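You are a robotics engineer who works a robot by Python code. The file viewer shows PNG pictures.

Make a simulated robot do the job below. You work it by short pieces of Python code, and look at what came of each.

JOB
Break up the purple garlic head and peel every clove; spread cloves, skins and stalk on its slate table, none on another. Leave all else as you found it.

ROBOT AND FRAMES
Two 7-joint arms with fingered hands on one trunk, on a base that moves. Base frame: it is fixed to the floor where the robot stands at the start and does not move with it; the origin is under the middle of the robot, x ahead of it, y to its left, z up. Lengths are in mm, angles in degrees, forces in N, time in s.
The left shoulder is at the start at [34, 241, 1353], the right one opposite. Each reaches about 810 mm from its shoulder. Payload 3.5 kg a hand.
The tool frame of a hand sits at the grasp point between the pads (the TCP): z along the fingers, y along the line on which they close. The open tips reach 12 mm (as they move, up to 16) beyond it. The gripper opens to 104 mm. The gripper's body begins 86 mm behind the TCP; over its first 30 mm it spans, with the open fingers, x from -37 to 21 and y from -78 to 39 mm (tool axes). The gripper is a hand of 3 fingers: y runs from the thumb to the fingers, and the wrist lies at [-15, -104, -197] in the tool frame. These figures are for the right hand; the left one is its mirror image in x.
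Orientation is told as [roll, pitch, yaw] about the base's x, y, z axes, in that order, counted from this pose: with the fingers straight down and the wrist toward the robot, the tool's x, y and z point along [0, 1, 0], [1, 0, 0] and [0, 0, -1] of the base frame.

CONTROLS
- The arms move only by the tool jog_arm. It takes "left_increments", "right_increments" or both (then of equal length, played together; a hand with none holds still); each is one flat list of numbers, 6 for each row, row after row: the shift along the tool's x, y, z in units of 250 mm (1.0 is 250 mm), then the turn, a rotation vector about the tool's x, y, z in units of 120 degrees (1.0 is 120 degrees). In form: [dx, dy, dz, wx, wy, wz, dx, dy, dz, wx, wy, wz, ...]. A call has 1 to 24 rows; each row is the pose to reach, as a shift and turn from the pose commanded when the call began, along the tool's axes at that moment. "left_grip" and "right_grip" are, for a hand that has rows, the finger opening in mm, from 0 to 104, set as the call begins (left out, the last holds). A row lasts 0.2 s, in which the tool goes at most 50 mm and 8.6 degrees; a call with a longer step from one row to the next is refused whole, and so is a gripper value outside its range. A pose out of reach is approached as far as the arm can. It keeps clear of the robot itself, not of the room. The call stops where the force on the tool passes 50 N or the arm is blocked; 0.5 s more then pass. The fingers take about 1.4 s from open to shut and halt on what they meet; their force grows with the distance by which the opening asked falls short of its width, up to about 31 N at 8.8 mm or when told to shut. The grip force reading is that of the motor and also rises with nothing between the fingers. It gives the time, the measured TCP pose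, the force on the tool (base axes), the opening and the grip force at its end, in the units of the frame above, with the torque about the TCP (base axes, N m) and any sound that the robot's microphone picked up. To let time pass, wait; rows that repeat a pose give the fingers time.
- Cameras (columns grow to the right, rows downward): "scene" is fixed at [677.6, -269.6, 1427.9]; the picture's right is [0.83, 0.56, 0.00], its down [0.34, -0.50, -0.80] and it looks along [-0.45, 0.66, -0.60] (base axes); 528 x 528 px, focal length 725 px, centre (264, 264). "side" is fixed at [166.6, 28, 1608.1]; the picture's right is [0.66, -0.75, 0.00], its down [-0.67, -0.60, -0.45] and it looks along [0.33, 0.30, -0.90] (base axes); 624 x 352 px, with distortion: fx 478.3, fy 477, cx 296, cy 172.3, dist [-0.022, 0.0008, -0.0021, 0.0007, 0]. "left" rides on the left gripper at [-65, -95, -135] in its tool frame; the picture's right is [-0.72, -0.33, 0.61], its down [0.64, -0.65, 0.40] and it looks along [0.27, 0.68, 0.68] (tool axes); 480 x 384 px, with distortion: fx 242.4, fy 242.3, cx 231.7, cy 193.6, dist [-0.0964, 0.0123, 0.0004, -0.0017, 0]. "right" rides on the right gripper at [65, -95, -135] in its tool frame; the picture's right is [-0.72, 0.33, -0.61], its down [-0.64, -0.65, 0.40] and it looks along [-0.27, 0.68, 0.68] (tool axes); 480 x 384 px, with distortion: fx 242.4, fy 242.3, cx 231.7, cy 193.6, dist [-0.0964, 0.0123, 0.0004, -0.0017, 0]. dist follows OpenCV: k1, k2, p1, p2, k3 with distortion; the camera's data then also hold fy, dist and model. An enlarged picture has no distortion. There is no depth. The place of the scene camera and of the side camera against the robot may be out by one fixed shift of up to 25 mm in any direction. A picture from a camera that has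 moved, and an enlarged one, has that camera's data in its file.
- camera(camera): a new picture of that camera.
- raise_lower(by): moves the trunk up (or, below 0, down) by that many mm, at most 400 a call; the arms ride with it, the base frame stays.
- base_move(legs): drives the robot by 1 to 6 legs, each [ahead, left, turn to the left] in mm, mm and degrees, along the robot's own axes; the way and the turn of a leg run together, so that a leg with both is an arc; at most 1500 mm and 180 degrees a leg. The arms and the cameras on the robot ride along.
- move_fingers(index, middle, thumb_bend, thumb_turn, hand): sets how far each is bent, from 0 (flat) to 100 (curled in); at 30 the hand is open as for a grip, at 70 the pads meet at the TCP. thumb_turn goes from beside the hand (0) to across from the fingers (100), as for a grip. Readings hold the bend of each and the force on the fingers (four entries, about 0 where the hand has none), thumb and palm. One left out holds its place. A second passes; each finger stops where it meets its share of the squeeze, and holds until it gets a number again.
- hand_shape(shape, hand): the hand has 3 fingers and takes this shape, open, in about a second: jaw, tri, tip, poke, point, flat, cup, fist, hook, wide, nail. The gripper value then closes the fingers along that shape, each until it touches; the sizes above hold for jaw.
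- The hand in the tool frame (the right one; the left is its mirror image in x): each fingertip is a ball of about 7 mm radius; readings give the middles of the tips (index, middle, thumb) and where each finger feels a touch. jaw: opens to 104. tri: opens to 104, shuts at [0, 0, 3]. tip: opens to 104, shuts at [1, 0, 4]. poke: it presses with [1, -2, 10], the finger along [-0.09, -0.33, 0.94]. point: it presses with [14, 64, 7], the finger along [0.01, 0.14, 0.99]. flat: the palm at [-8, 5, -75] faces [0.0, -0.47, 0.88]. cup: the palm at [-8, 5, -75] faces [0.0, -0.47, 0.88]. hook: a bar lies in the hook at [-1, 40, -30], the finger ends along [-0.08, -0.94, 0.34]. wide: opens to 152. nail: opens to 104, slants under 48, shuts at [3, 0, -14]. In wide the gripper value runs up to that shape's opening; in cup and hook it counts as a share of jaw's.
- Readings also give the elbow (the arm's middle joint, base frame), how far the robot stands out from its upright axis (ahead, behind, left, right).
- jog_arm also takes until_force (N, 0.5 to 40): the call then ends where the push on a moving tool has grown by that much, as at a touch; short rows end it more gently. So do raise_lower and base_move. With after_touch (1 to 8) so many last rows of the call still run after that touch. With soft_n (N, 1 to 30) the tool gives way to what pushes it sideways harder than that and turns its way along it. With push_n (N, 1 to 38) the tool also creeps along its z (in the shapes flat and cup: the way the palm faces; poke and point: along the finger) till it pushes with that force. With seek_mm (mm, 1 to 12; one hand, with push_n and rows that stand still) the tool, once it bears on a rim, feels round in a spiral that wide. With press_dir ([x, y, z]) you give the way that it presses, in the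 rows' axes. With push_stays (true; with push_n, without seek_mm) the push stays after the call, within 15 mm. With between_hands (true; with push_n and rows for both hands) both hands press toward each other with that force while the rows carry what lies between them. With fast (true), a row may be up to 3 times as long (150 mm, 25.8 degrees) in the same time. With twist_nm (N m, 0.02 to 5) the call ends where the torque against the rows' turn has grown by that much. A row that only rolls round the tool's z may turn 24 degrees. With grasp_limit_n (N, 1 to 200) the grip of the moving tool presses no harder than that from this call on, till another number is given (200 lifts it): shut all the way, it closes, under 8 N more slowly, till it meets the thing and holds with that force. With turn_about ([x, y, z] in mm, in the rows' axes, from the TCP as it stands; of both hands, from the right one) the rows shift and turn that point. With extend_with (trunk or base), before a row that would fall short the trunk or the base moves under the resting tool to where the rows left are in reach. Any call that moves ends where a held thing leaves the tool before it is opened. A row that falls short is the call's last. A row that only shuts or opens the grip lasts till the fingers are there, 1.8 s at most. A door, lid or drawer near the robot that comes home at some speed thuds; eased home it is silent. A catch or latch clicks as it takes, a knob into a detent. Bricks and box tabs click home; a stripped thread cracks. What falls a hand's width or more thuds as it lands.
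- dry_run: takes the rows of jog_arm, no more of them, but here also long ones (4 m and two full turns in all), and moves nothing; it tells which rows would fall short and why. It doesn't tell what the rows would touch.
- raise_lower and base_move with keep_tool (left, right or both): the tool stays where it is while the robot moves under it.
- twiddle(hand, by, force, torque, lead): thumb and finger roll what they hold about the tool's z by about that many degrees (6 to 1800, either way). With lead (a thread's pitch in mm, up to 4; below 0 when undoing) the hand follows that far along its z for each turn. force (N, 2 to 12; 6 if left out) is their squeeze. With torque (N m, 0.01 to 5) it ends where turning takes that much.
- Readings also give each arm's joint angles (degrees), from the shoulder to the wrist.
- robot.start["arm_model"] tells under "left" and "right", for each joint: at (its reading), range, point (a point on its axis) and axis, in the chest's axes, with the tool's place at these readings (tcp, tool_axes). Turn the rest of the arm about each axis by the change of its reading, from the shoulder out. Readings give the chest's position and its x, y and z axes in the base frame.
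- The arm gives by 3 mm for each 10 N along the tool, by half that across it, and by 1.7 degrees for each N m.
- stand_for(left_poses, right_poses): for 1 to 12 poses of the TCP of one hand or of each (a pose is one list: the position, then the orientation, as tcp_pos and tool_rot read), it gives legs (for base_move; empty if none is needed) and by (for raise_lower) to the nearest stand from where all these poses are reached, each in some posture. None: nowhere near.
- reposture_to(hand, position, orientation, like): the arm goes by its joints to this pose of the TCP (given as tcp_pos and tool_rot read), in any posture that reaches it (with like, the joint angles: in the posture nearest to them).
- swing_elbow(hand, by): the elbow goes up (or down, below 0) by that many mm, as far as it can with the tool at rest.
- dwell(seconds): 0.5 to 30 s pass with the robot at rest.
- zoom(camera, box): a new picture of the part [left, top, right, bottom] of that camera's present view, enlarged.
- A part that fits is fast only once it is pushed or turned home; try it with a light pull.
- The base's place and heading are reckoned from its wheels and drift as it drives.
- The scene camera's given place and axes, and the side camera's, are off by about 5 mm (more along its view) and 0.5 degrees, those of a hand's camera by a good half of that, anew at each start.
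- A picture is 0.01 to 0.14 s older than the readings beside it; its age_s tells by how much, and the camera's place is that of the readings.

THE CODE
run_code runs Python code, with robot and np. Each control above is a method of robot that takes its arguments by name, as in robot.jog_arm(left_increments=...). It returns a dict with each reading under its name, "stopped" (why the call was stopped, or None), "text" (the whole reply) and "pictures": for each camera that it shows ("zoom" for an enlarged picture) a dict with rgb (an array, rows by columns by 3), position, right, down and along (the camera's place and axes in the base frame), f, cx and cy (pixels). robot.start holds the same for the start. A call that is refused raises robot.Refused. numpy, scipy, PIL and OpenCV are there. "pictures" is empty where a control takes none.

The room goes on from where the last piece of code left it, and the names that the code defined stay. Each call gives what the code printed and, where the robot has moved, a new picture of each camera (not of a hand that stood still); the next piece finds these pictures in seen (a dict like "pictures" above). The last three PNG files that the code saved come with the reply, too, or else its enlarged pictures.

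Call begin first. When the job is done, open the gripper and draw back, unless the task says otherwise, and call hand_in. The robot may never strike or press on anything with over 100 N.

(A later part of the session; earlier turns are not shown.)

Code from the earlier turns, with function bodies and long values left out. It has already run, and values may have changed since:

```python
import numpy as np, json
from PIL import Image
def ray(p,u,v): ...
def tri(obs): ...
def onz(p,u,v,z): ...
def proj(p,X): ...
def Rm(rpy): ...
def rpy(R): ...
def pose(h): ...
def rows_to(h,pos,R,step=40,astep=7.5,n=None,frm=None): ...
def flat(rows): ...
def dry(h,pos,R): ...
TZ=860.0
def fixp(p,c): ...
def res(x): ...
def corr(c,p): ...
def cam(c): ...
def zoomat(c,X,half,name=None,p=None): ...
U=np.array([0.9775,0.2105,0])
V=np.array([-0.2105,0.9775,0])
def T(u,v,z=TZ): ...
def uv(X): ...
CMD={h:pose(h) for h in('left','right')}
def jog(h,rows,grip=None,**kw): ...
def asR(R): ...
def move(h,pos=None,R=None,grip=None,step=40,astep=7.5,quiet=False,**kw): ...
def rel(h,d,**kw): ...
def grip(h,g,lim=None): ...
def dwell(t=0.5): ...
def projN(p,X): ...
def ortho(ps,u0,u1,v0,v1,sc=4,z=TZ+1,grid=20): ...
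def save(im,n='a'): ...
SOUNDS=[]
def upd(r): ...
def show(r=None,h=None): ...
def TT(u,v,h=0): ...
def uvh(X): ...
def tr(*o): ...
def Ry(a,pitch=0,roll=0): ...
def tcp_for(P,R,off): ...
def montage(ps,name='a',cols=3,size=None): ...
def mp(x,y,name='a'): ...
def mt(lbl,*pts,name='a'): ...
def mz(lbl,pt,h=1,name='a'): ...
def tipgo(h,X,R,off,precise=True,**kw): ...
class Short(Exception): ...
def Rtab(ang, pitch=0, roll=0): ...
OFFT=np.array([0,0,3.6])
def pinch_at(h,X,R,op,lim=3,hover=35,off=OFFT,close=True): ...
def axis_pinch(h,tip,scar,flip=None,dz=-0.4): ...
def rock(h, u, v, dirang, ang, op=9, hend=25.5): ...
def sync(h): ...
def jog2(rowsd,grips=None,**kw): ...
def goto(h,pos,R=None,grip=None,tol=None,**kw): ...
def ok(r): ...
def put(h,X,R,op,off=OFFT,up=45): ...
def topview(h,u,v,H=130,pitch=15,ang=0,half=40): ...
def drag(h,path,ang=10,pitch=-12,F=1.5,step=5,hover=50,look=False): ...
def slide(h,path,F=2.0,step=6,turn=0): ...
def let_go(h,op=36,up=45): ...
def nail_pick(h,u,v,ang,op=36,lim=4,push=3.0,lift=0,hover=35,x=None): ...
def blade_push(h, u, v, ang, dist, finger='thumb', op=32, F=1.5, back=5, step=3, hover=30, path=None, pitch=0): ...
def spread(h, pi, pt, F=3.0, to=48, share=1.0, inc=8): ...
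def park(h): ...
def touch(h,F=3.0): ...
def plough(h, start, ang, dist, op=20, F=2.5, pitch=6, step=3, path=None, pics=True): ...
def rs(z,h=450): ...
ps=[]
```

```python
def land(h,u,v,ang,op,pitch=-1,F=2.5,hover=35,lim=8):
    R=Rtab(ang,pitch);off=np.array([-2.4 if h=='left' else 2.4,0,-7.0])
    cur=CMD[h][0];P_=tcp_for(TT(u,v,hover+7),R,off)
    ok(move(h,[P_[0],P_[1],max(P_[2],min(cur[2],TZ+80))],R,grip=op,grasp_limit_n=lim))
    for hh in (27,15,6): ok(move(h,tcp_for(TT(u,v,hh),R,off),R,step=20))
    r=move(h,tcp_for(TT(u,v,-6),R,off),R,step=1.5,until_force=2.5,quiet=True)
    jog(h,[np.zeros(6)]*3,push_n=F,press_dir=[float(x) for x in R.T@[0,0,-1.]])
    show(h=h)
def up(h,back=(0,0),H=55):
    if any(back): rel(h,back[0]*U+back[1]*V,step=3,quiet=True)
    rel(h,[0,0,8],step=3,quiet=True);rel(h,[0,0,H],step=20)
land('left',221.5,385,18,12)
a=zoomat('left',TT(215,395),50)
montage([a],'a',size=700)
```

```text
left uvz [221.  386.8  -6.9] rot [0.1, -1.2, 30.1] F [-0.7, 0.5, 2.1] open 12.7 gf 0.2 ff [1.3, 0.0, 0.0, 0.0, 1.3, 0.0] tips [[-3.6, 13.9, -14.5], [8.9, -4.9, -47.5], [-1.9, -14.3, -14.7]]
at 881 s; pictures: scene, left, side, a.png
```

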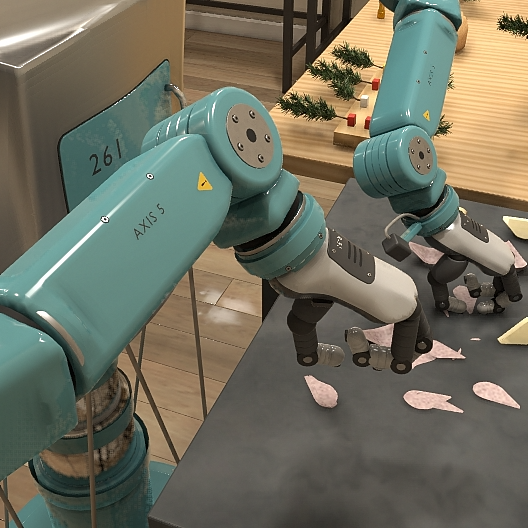

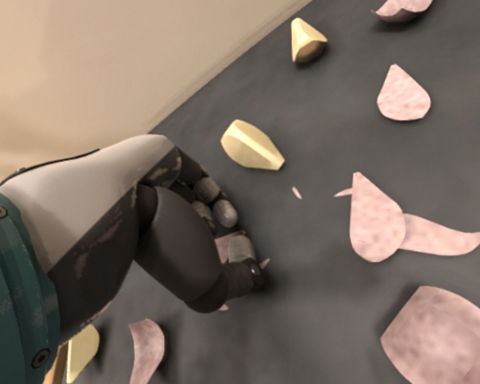

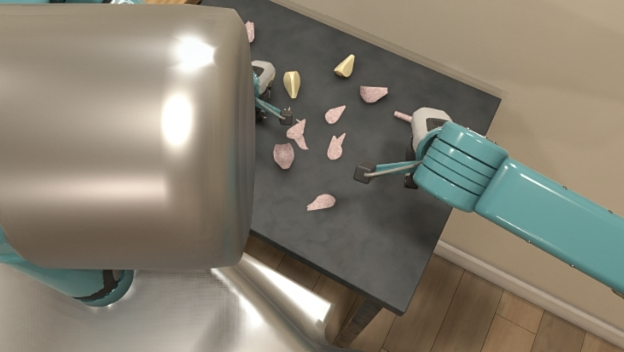

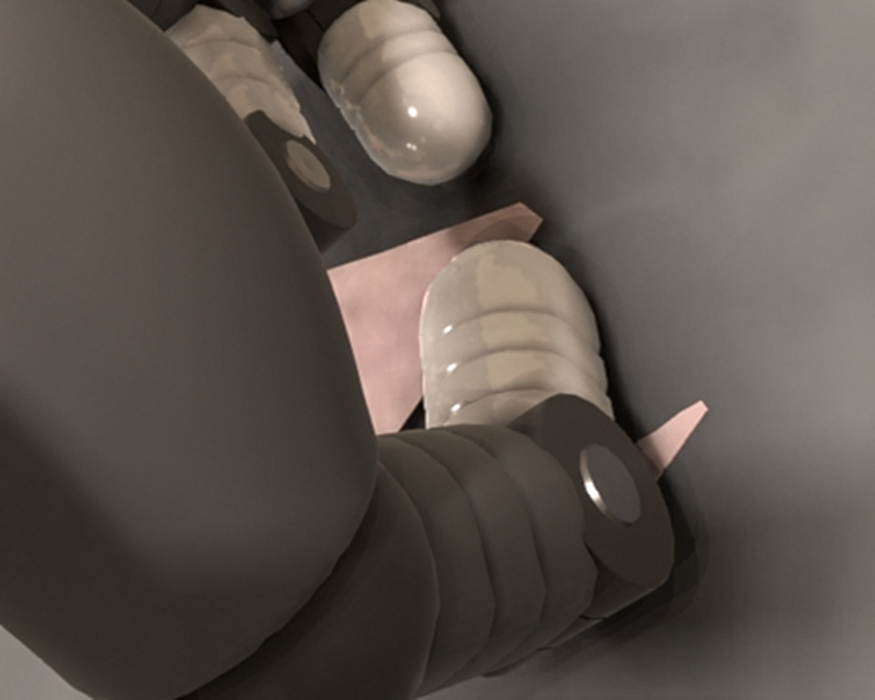

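```python
slide('left',[(4,38)],F=2.5,step=3)
a=zoomat('left',pose('left')[0],70)
up('left',(0,-4))
b=topview('left',205,415,ang=-60,pitch=5,half=60)
montage([a,ortho(b,140,270,350,480,sc=5,grid=10)],'a',size=700)
```

```text
slid to [224.5 423.9  -6.6] [-0.2, -1.8, 3.3] open 13.0 [1.6, 0.0, 0.1, 0.1, 1.8, 0.0] None
at 890 s; pictures: scene, left, side, a.png
```

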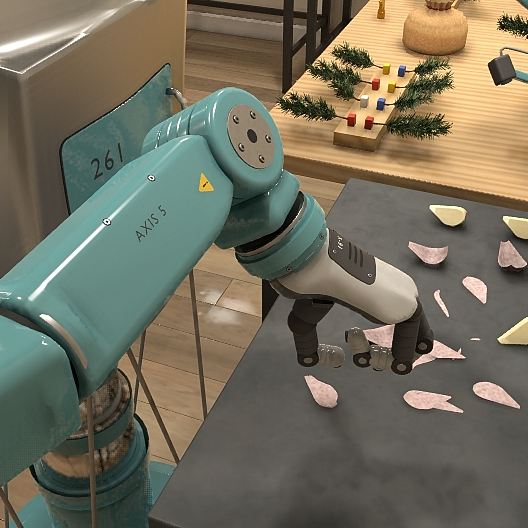

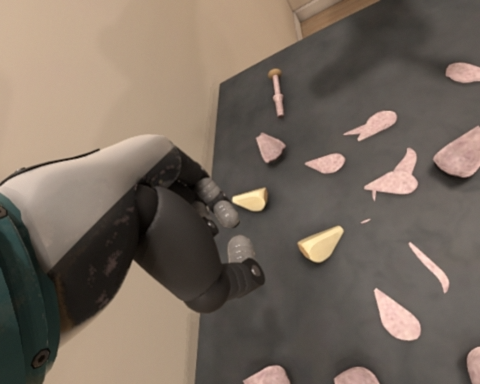

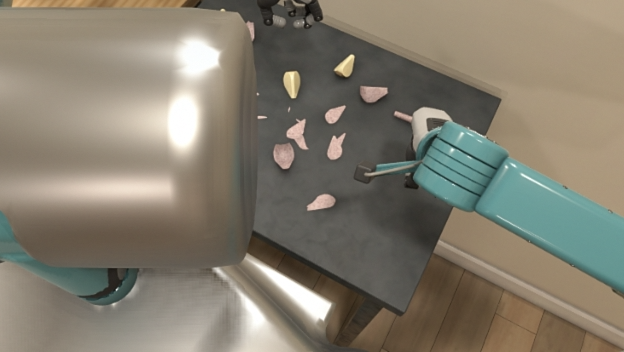

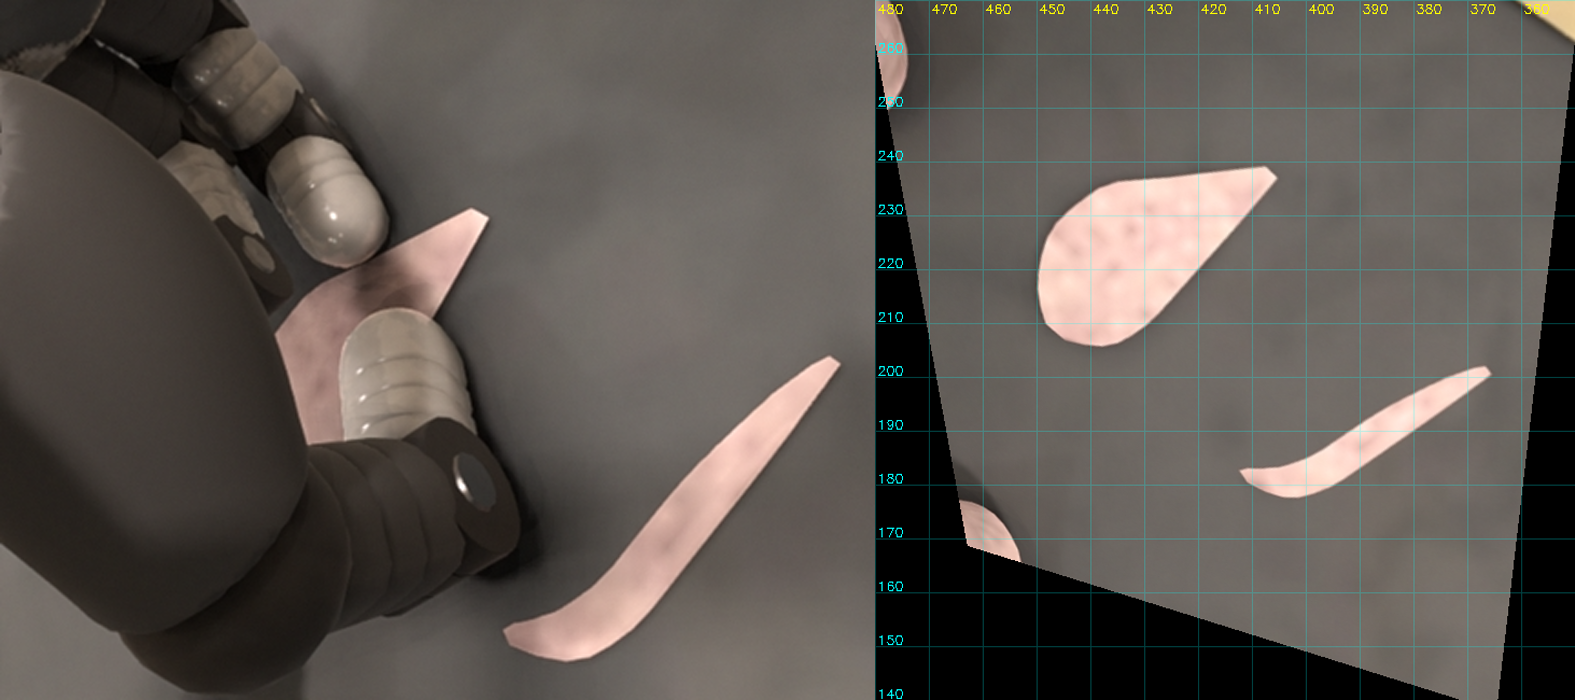

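```python
R=Rtab(-90,-1);off=np.array([-2.4,0,-7.])
ok(move('left',tcp_for(TT(176,296,60),R,off),R,grip=16))
ok(move('left',tcp_for(TT(176,296,15),R,off),R,step=20))
ok(move('left',tcp_for(TT(176,296,4),R,off),R,step=4));show(h='left')
a=zoomat('left',TT(150,296),80)
r=move('left',tcp_for(TT(112,298,4),R,off),R,step=4,until_force=4);show(h='left')
b=zoomat('left',TT(100,296),80)
up('left',(8,0))
c=topview('left',120,300,ang=-60,pitch=5,half=100)
montage([a,b,ortho(c,0,260,200,420,sc=3,grid=20)],'a',size=520)
```

```text
left uvz [178.7 295.7  -2.8] rot [0.1, -1.1, -77.8] F [0.1, 0.3, -0.4] open 15.5 gf 0.0 ff [0.0, 0.0, 0.0, 0.0, 0.1, 0.0] tips [[-2.7, 15.0, -13.0], [8.9, -4.9, -47.5], [-1.3, -15.8, -15.2]]
left uvz [115.  297.8  -2.8] rot [0.2, -1.1, -77.8] F [1.4, 0.2, 0.3] open 15.5 gf 0.0 ff [0.0, 0.0, 0.1, 0.0, 0.0, 0.1] tips [[-2.7, 15.0, -13.0], [8.9, -4.9, -47.5], [-1.3, -15.8, -15.2]]
at 902 s; pictures: scene, left, side, a.png
```

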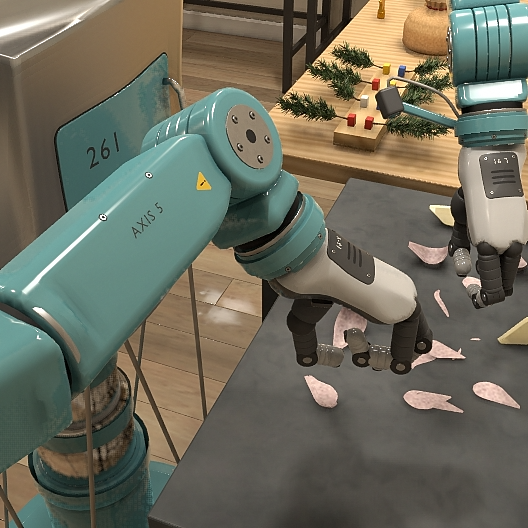

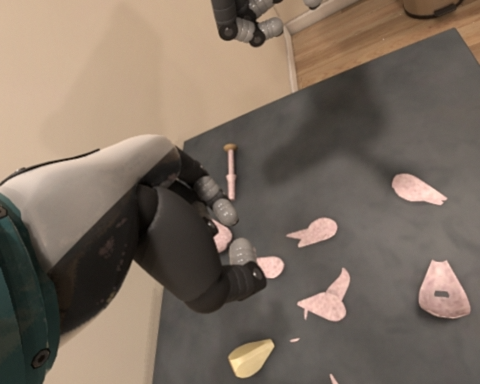

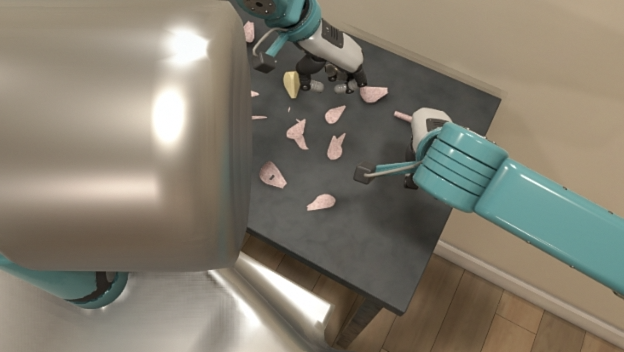

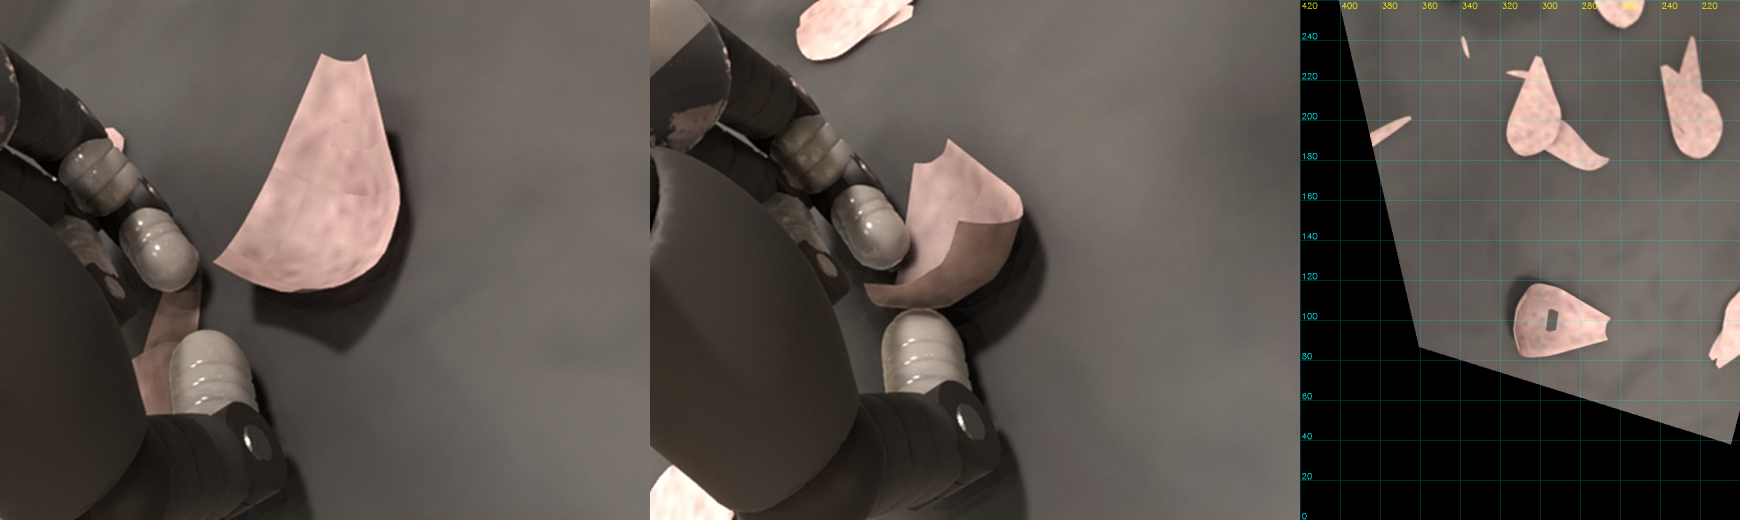

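```python
def npinch(h,u,v,ang,op=34,lim=3,F=2.5,pitch=-1):
    land(h,u,v,ang,op,pitch=pitch,F=F)
    a=zoomat(h,TT(u,v),60)
    jog(h,[np.zeros(6)]*2,0,grasp_limit_n=lim,push_n=F);dwell(0.7);show(h=h)
    return a,zoomat(h,TT(u,v),60)
a,b=npinch('left',187.5,279,-26)
montage([a,b],'a',size=600)
```

```text
left uvz [188.2 280.8  -8.3] rot [0.1, -1.0, -13.9] F [0.3, -0.4, 2.3] open 34.8 gf 0.1 ff [1.0, 0.1, 0.0, 0.0, 1.1, 0.0] tips [[-1.1, 24.0, -14.0], [8.9, -4.9, -47.5], [-1.3, -25.3, -15.2]]
left uvz [189.  281.1  -6.7] rot [0.1, -1.0, -13.9] F [-0.3, 0.0, 1.3] open 18.9 gf 3.1 ff [3.2, 0.1, 0.0, 0.1, 3.8, 0.0] tips [[-3.5, 14.3, -14.1], [8.4, -3.6, -51.2], [-1.2, -18.8, -16.1]]
at 910 s; pictures: scene, left, side, a.png
```

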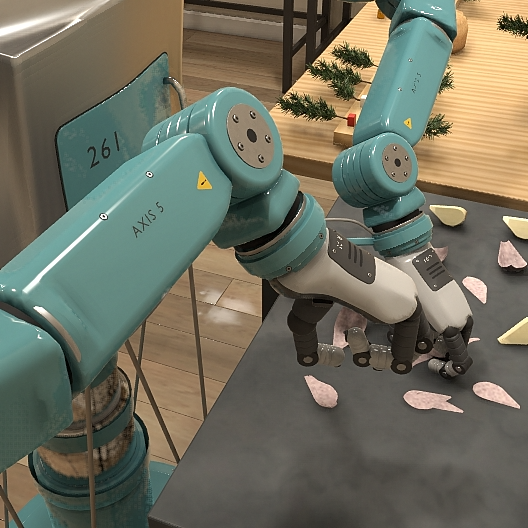

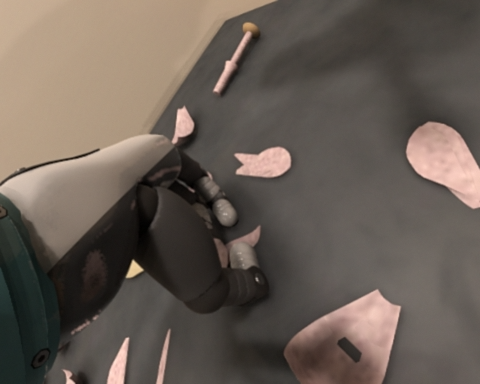

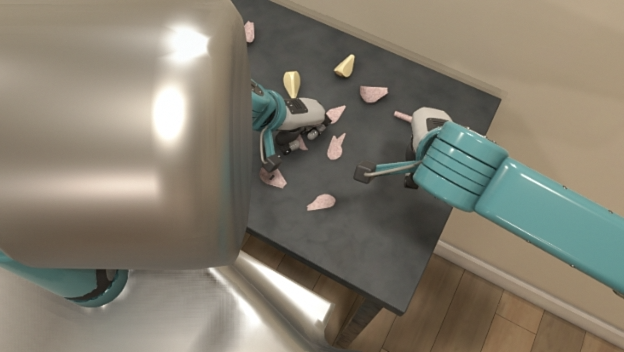

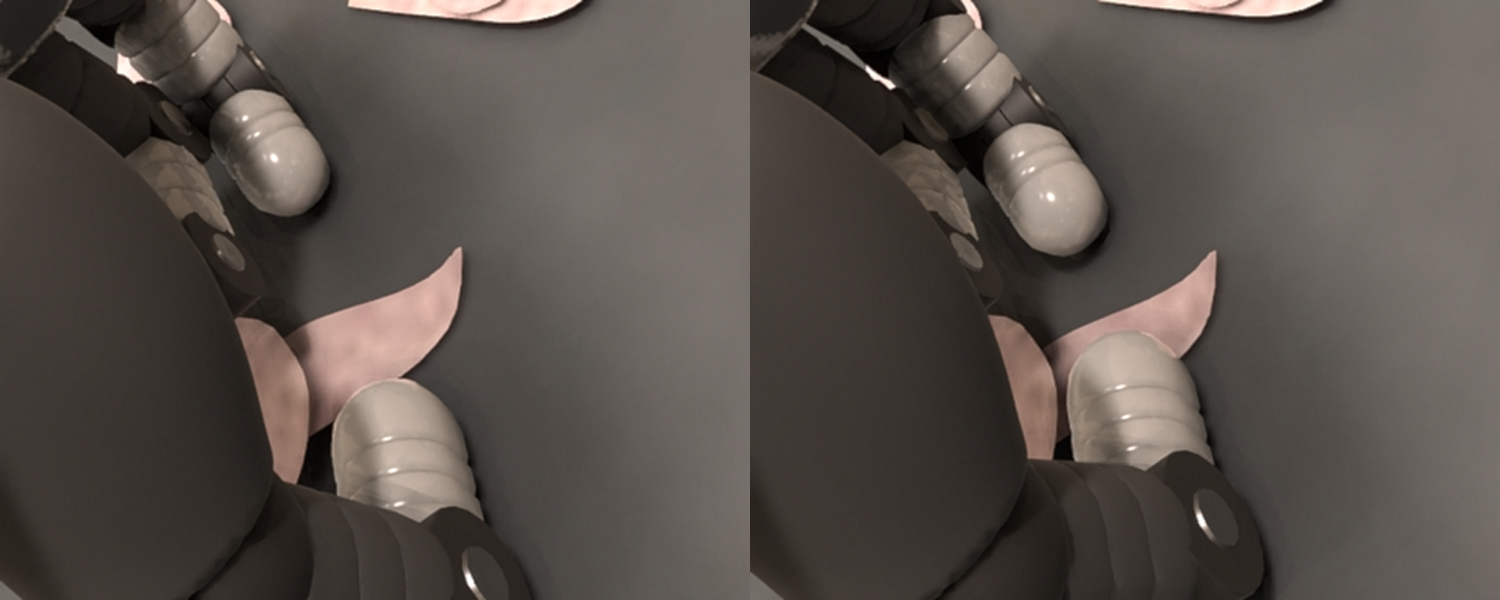

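```python
slide('left',[(-3,-17)],F=2.5,step=3)
a=zoomat('left',pose('left')[0],80)
slide('left',[(-20,-7)],F=2.5,step=3,turn=22)
b=zoomat('left',pose('left')[0],80)
let_go('left',32)
c=topview('left',190,290,ang=-60,pitch=5,half=90)
montage([a,b,ortho(c,100,280,200,380,sc=4,grid=10)],'a',size=560)
```

```text
slid to [185.5 264.2  -7.8] [-0.2, 1.0, 3.0] open 1.1 [2.2, 0.1, 0.0, 0.0, 1.0, 0.0] None
slid to [165.2 256.1  -8.1] [1.0, -0.4, 2.2] open 0.1 [2.7, 0.1, 0.0, 0.0, 0.1, 0.0] None
at 922 s; pictures: scene, left, side, a.png
```

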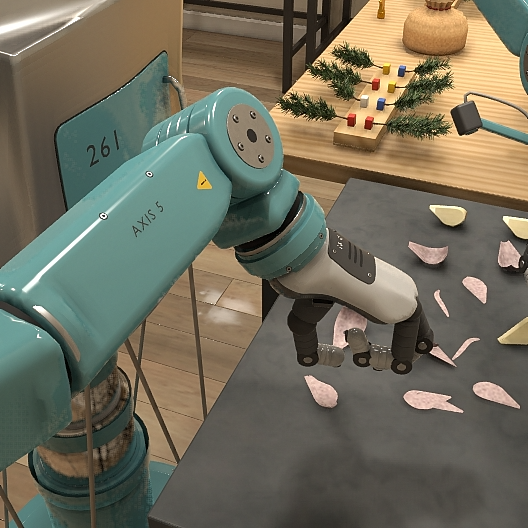

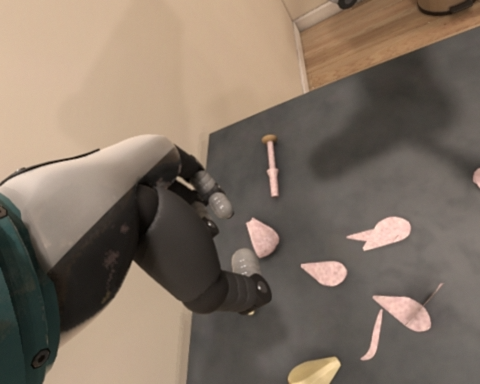

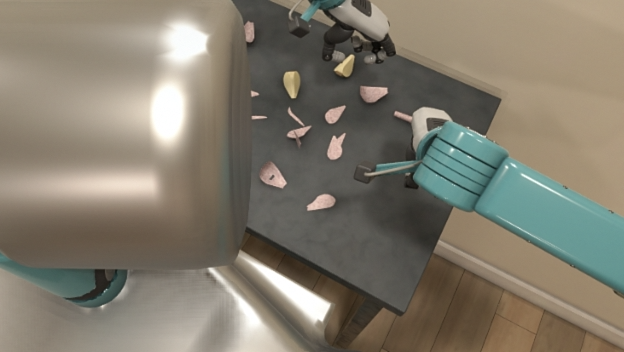

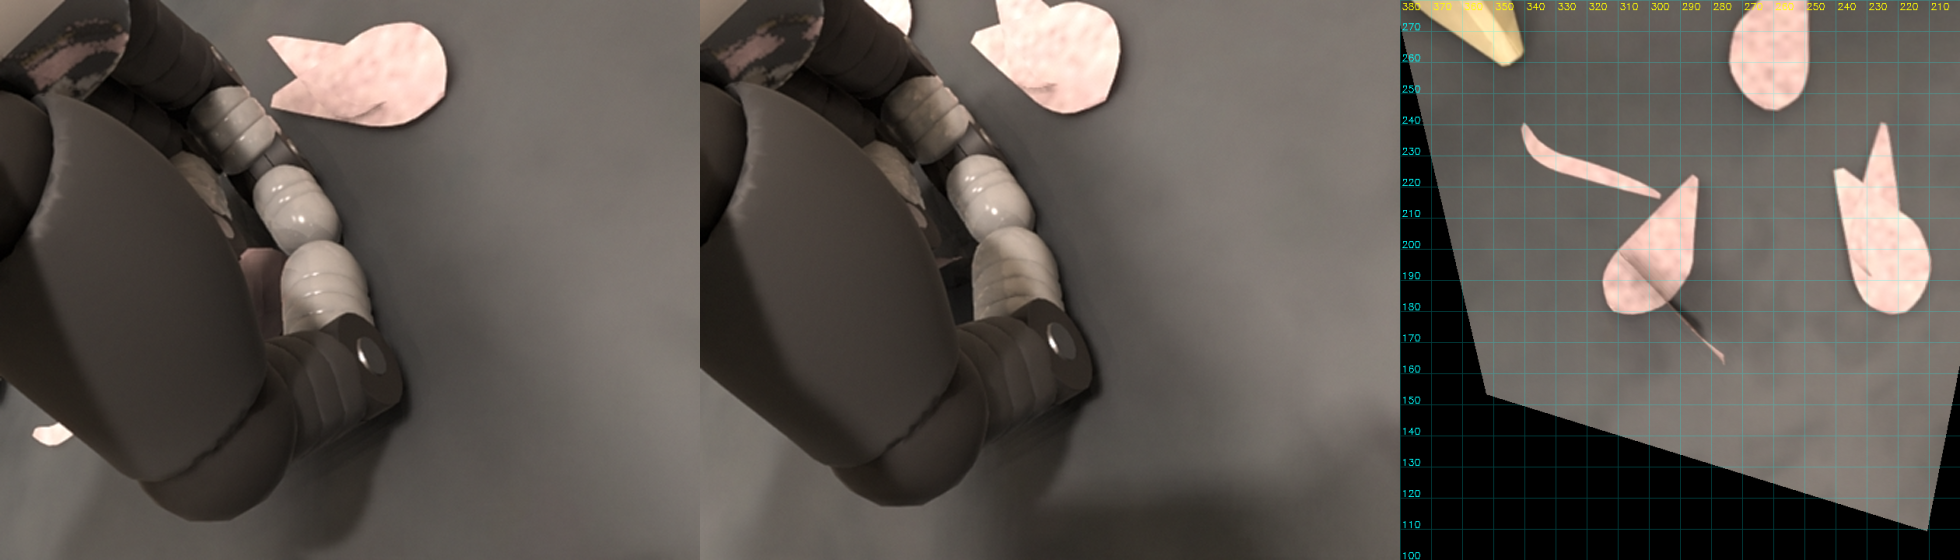

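```python
X=TT(185,295,5)
a=zoomat('left',X,40)
b=zoomat('side',X,30)
ok(move('left',TT(215,400,110),Rtab(-70,0)))
c=zoomat('left',X,45)
ok(move('left',TT(170,380,100),Rtab(0,0)))
d=zoomat('left',X,55)
ok(move('right',TT(150,60,190),Rtab(15)))
e=zoomat('scene',X,45)
f=zoomat('right',X,40)
montage([a,b,c,d,e,f],'a',cols=3,size=480)
```

```text
at 927 s; pictures: scene, right, left, side
```

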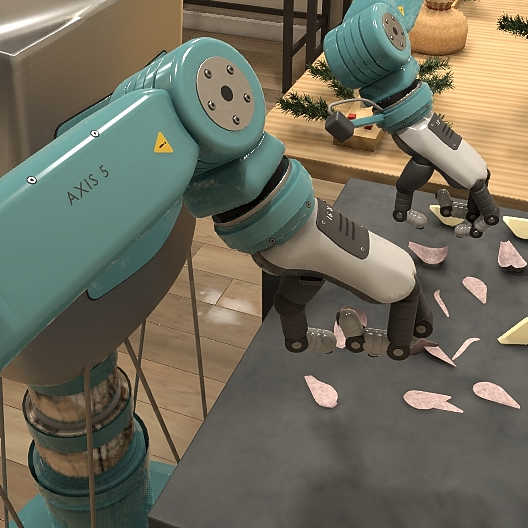

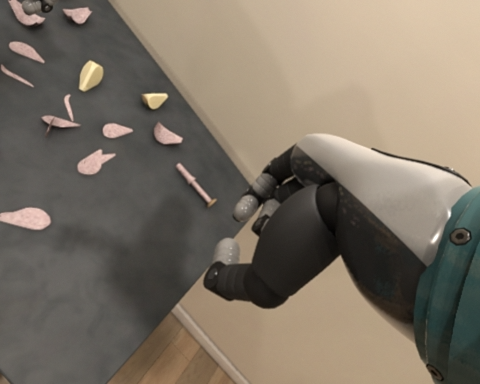

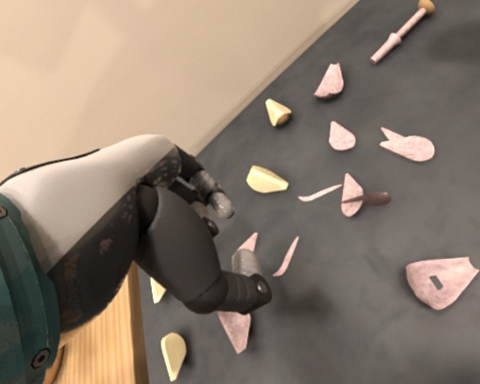

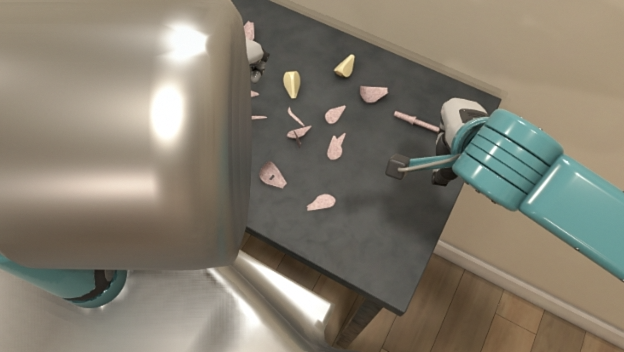

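```python
montage([a,c,d,e,f,b],'a',cols=3,size=440)
print(Image.open('a.png').size)
```

```text
(1774, 880)
at 927 s; pictures: a.png
```

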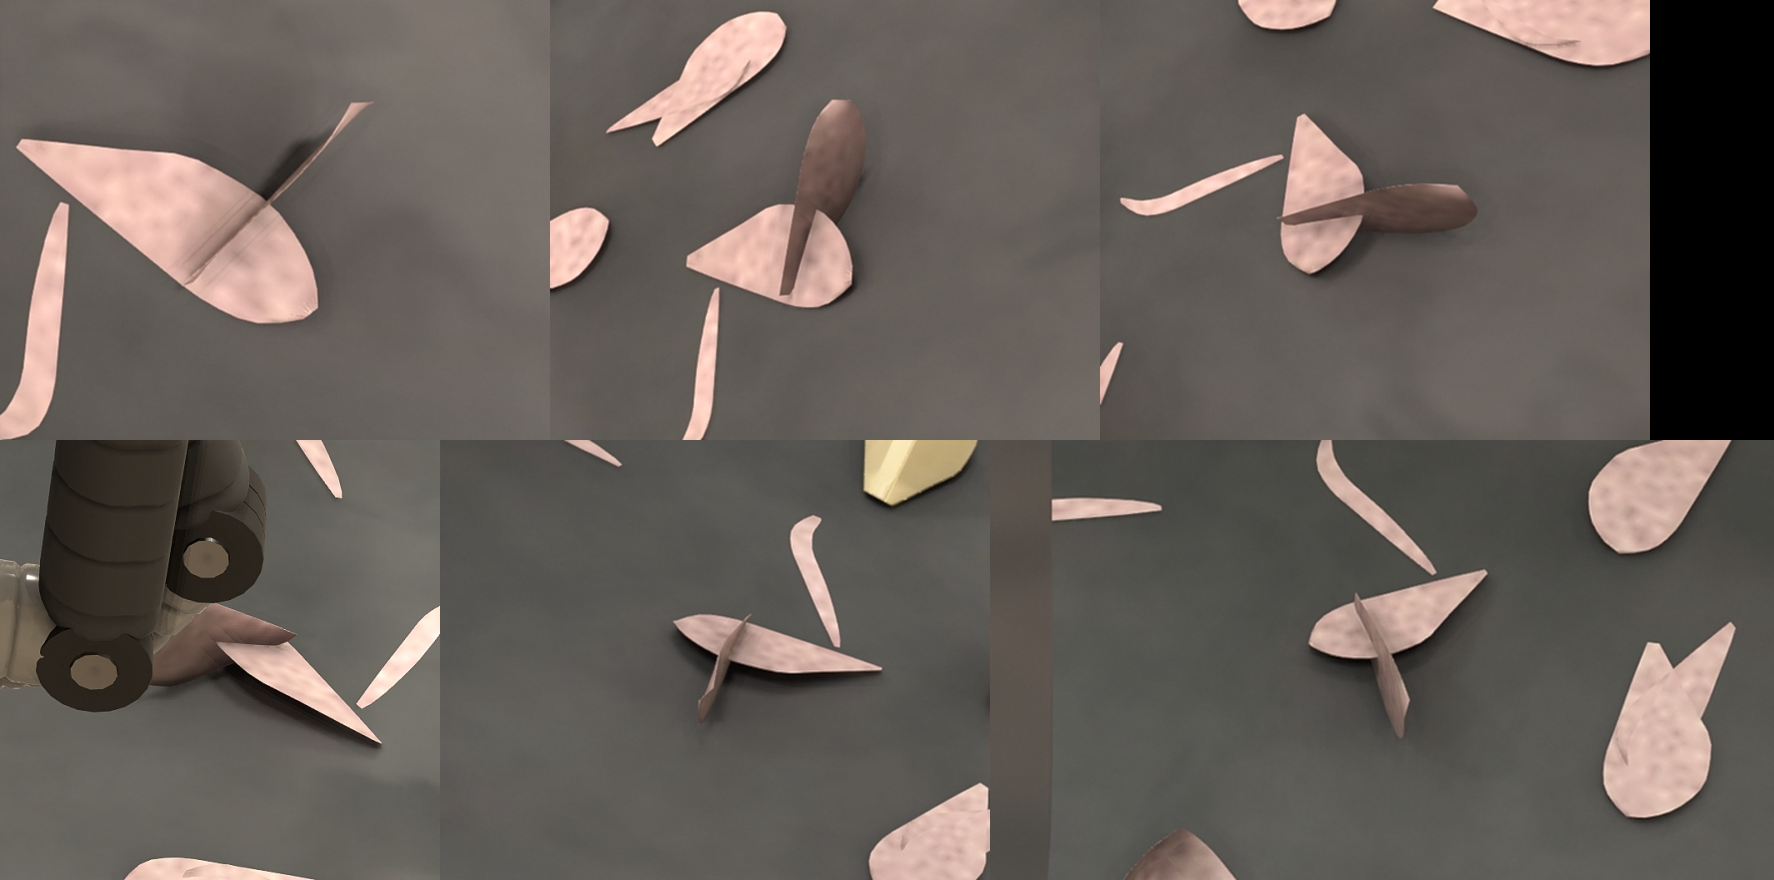

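```python
T1=mt('stand tip',(187,285),(786,293),(1280,218),(297,636),(750,616),(1357,596))
B1=mt('stand base top',(352,103),(832,100),(1462,186),(700,700),(1408,700))
B2=mt('stand base low',(371,102),(850,100),(1476,208),(702,720),(1401,736))
T2=mt('flat tip',(20,143),(688,261),(1302,116),(381,743),(881,669),(1485,572))
B3=mt('flat base',(316,305),(852,283),(1312,273),(675,623),(1310,644))
C1=mt('cross',(268,206),(816,210),(1363,215),(218,643),(1391,653))
print(OFFT)
```

```text
stand tip [198.8 309.9   4.3] [0.5, 1.5, 1.0, 1.4, 0.7, 0.4]
stand base top [167.5 277.6  24.6] [0.9, 0.9, 0.9, 2.8, 1.9]
stand base low [164.5 276.4  18. ] [0.6, 1.9, 0.7, 1.0, 1.8]
flat tip [222.7 285.9   1.1] [0.8, 0.6, 1.4, 1.4, 0.8, 0.8]
flat base [181.1 312.9   3.2] [2.4, 1.5, 0.4, 0.6, 1.1]
cross [183.8 294.2  10. ] [0.7, 0.9, 1.3, 0.8, 2.3]
[0.  0.  3.6]
at 927 s; pictures: none, as the robot has not moved
```

```python
ok(move('right',TT(150,60,150),Rtab(15)))
upd(robot.hand_shape(shape='tip',hand='left'))
R=Rtab(-45)
ok(move('left',TT(172,300,90),R,grip=26))
pinch_at('left',TT(172,283,16),R,26,lim=4,close=False)
a=zoomat('left',TT(175,286,12),55);b=zoomat('right',TT(175,286,12),40)
montage([a,b],'a',size=600)
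```

```text
left uvz [172.4 283.4  18.8] rot [-0.1, 0.1, -32.9] F [-0.1, 0.2, 0.2] open 26.9 gf 0.0 ff [0.1, 0.0, 0.0, 0.0, 0.0, 0.1] tips [[-0.4, 20.4, 3.4], [8.5, -4.7, -46.9], [0.3, -21.7, 2.7]]
at 934 s; pictures: scene, right, left, side, a.png
```

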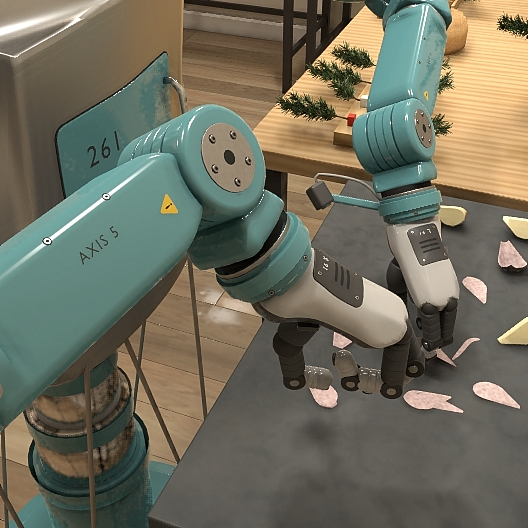

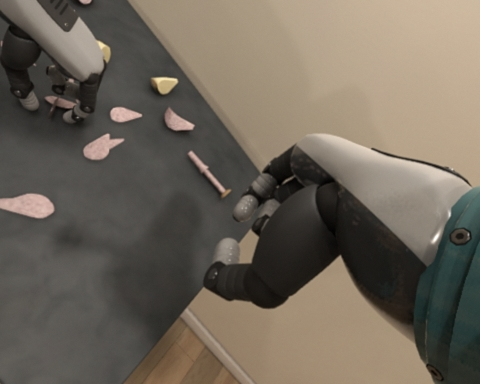

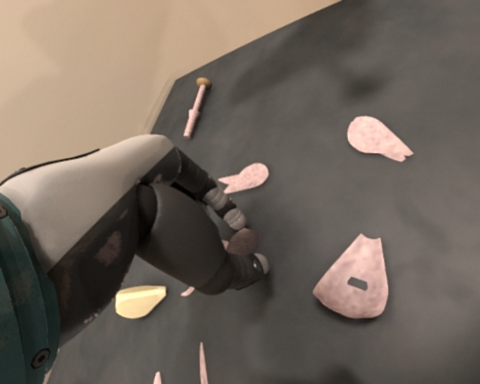

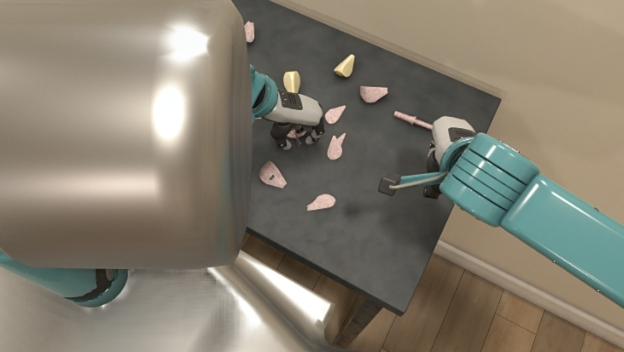

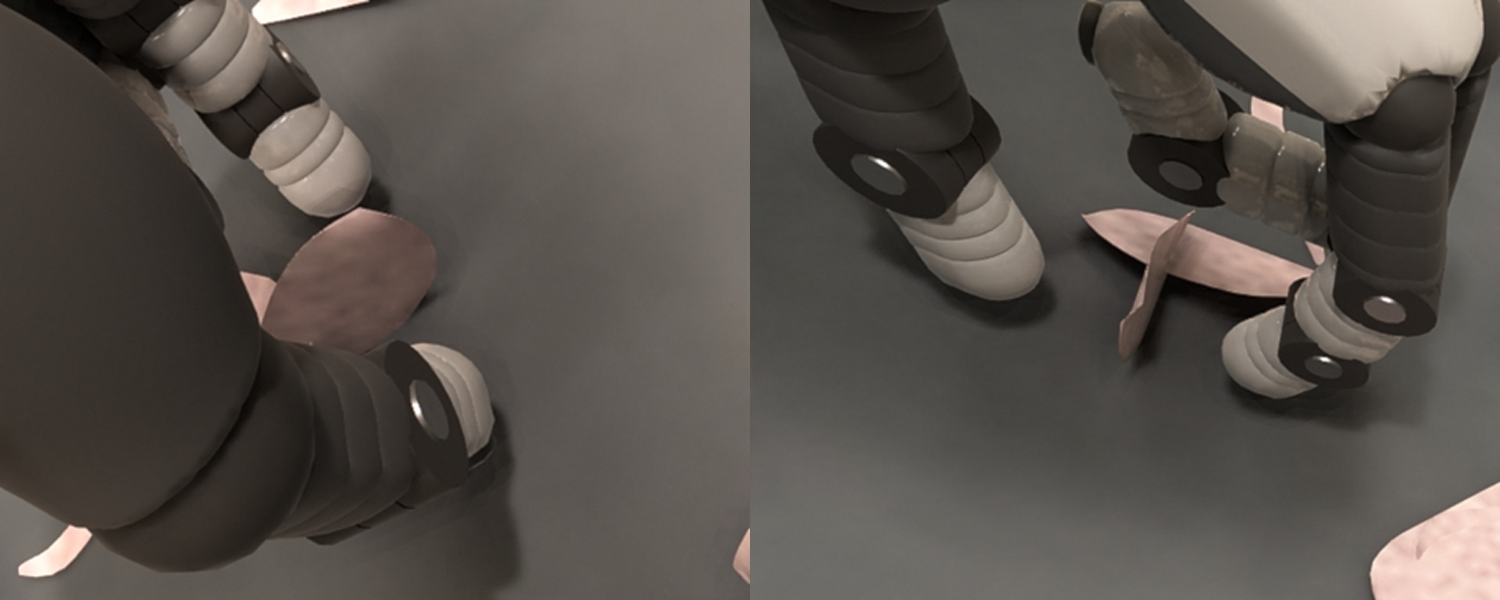

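```python
grip('left',0,5);dwell(0.7);show(h='left')
a=zoomat('right',TT(175,286,12),40)
d=(-U-V)/np.sqrt(2)
r=rel('left',d*25+[0,0,6],step=3);show(h='left')
b=zoomat('right',TT(165,276,12),40)
r=rel('left',[0,0,25],step=4);show(h='left')
c=zoomat('right',TT(165,276,25),40)
montage([a,b,c],'a',size=500)
```

```text
left uvz [172.4 283.3  19. ] rot [-0.1, 0.1, -32.9] F [0.0, -0.6, -1.1] open 0.0 gf 5.6 ff [4.2, 0.0, 0.0, 0.0, 4.2, 0.0] tips [[-1.9, 3.3, 3.9], [8.7, -3.2, -55.4], [0.6, -9.1, 2.1]]
left uvz [153.8 263.5  24.1] rot [-0.1, 0.0, -32.9] F [0.8, 0.7, -0.5] open 0.0 gf 4.5 ff [4.1, 0.1, 0.1, 0.1, 4.3, 0.0] tips [[-1.9, 3.3, 3.9], [8.9, -3.3, -57.1], [0.6, -9.1, 2.1]]
left uvz [155.  264.5  49.4] rot [0.1, 0.2, -32.8] F [-0.3, -0.2, -0.1] open 0.0 gf 4.6 ff [4.2, 0.0, 0.0, 0.0, 4.2, 0.0] tips [[-1.9, 3.3, 3.9], [8.9, -3.3, -57.1], [0.6, -9.1, 2.1]]
at 940 s; pictures: scene, left, side, a.png
```

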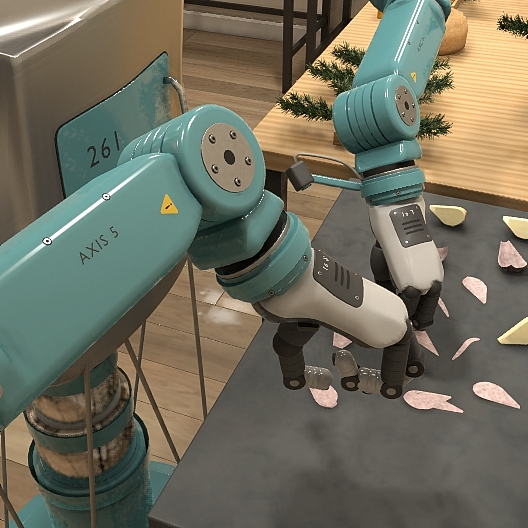

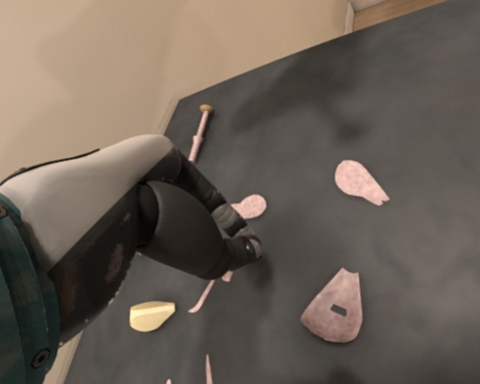

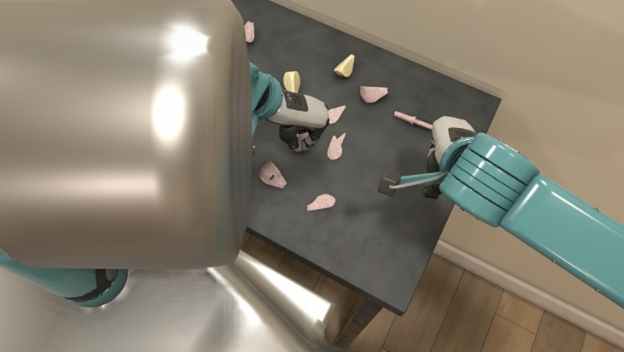

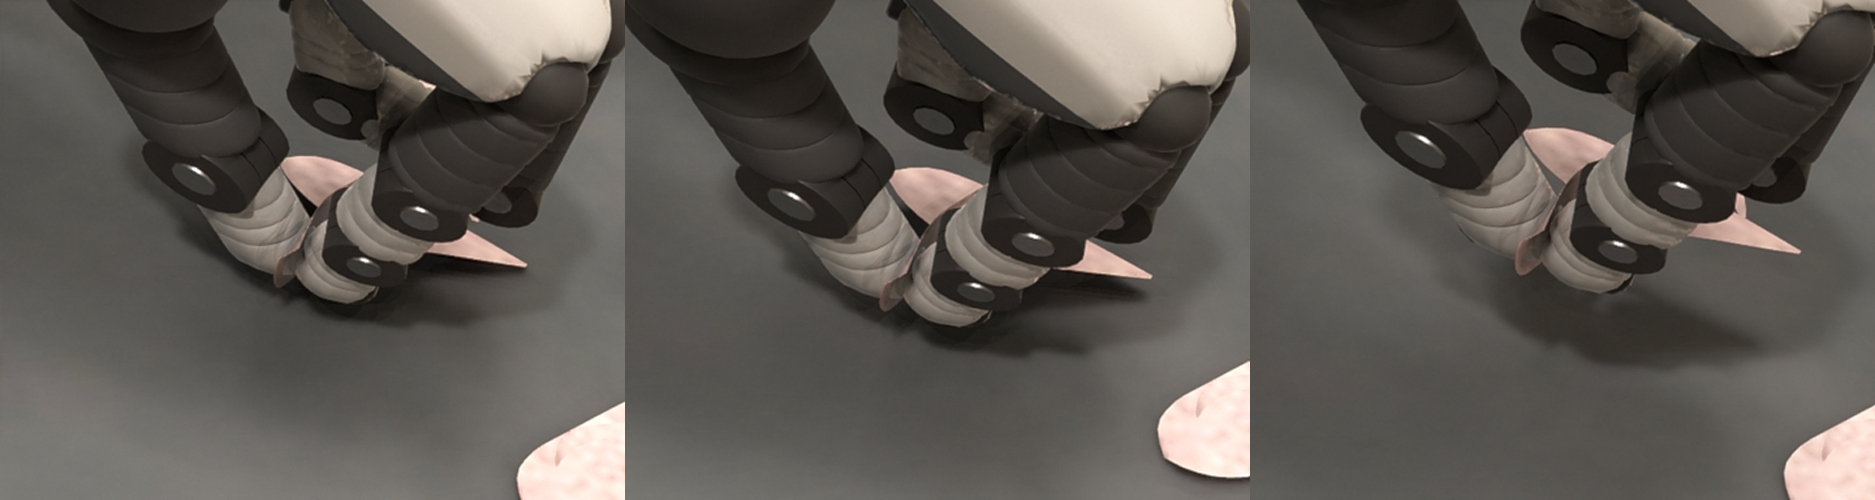

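```python
print(SOUNDS[-6:])
ok(move('left',TT(150,260,70),Rtab(-45),step=10))
ok(move('right',TT(190,50,120),Rtab(35)))
X=TT(165,265,60)
a=zoomat('right',X,45);b=zoomat('scene',X,45);c=zoomat('side',X,30);d=zoomat('left',X,60)
montage([a,b,c,d],'a',cols=2,size=520)
```

```text
[(162.6, 'heard: pop'), (301.6, 'heard: pop'), (325.4, 'heard: pop'), (434.7, 'heard: snap'), (531.0, 'heard: pop'), (578.7, 'heard: pop')]
at 942 s; pictures: scene, right, left, side, a.png
```

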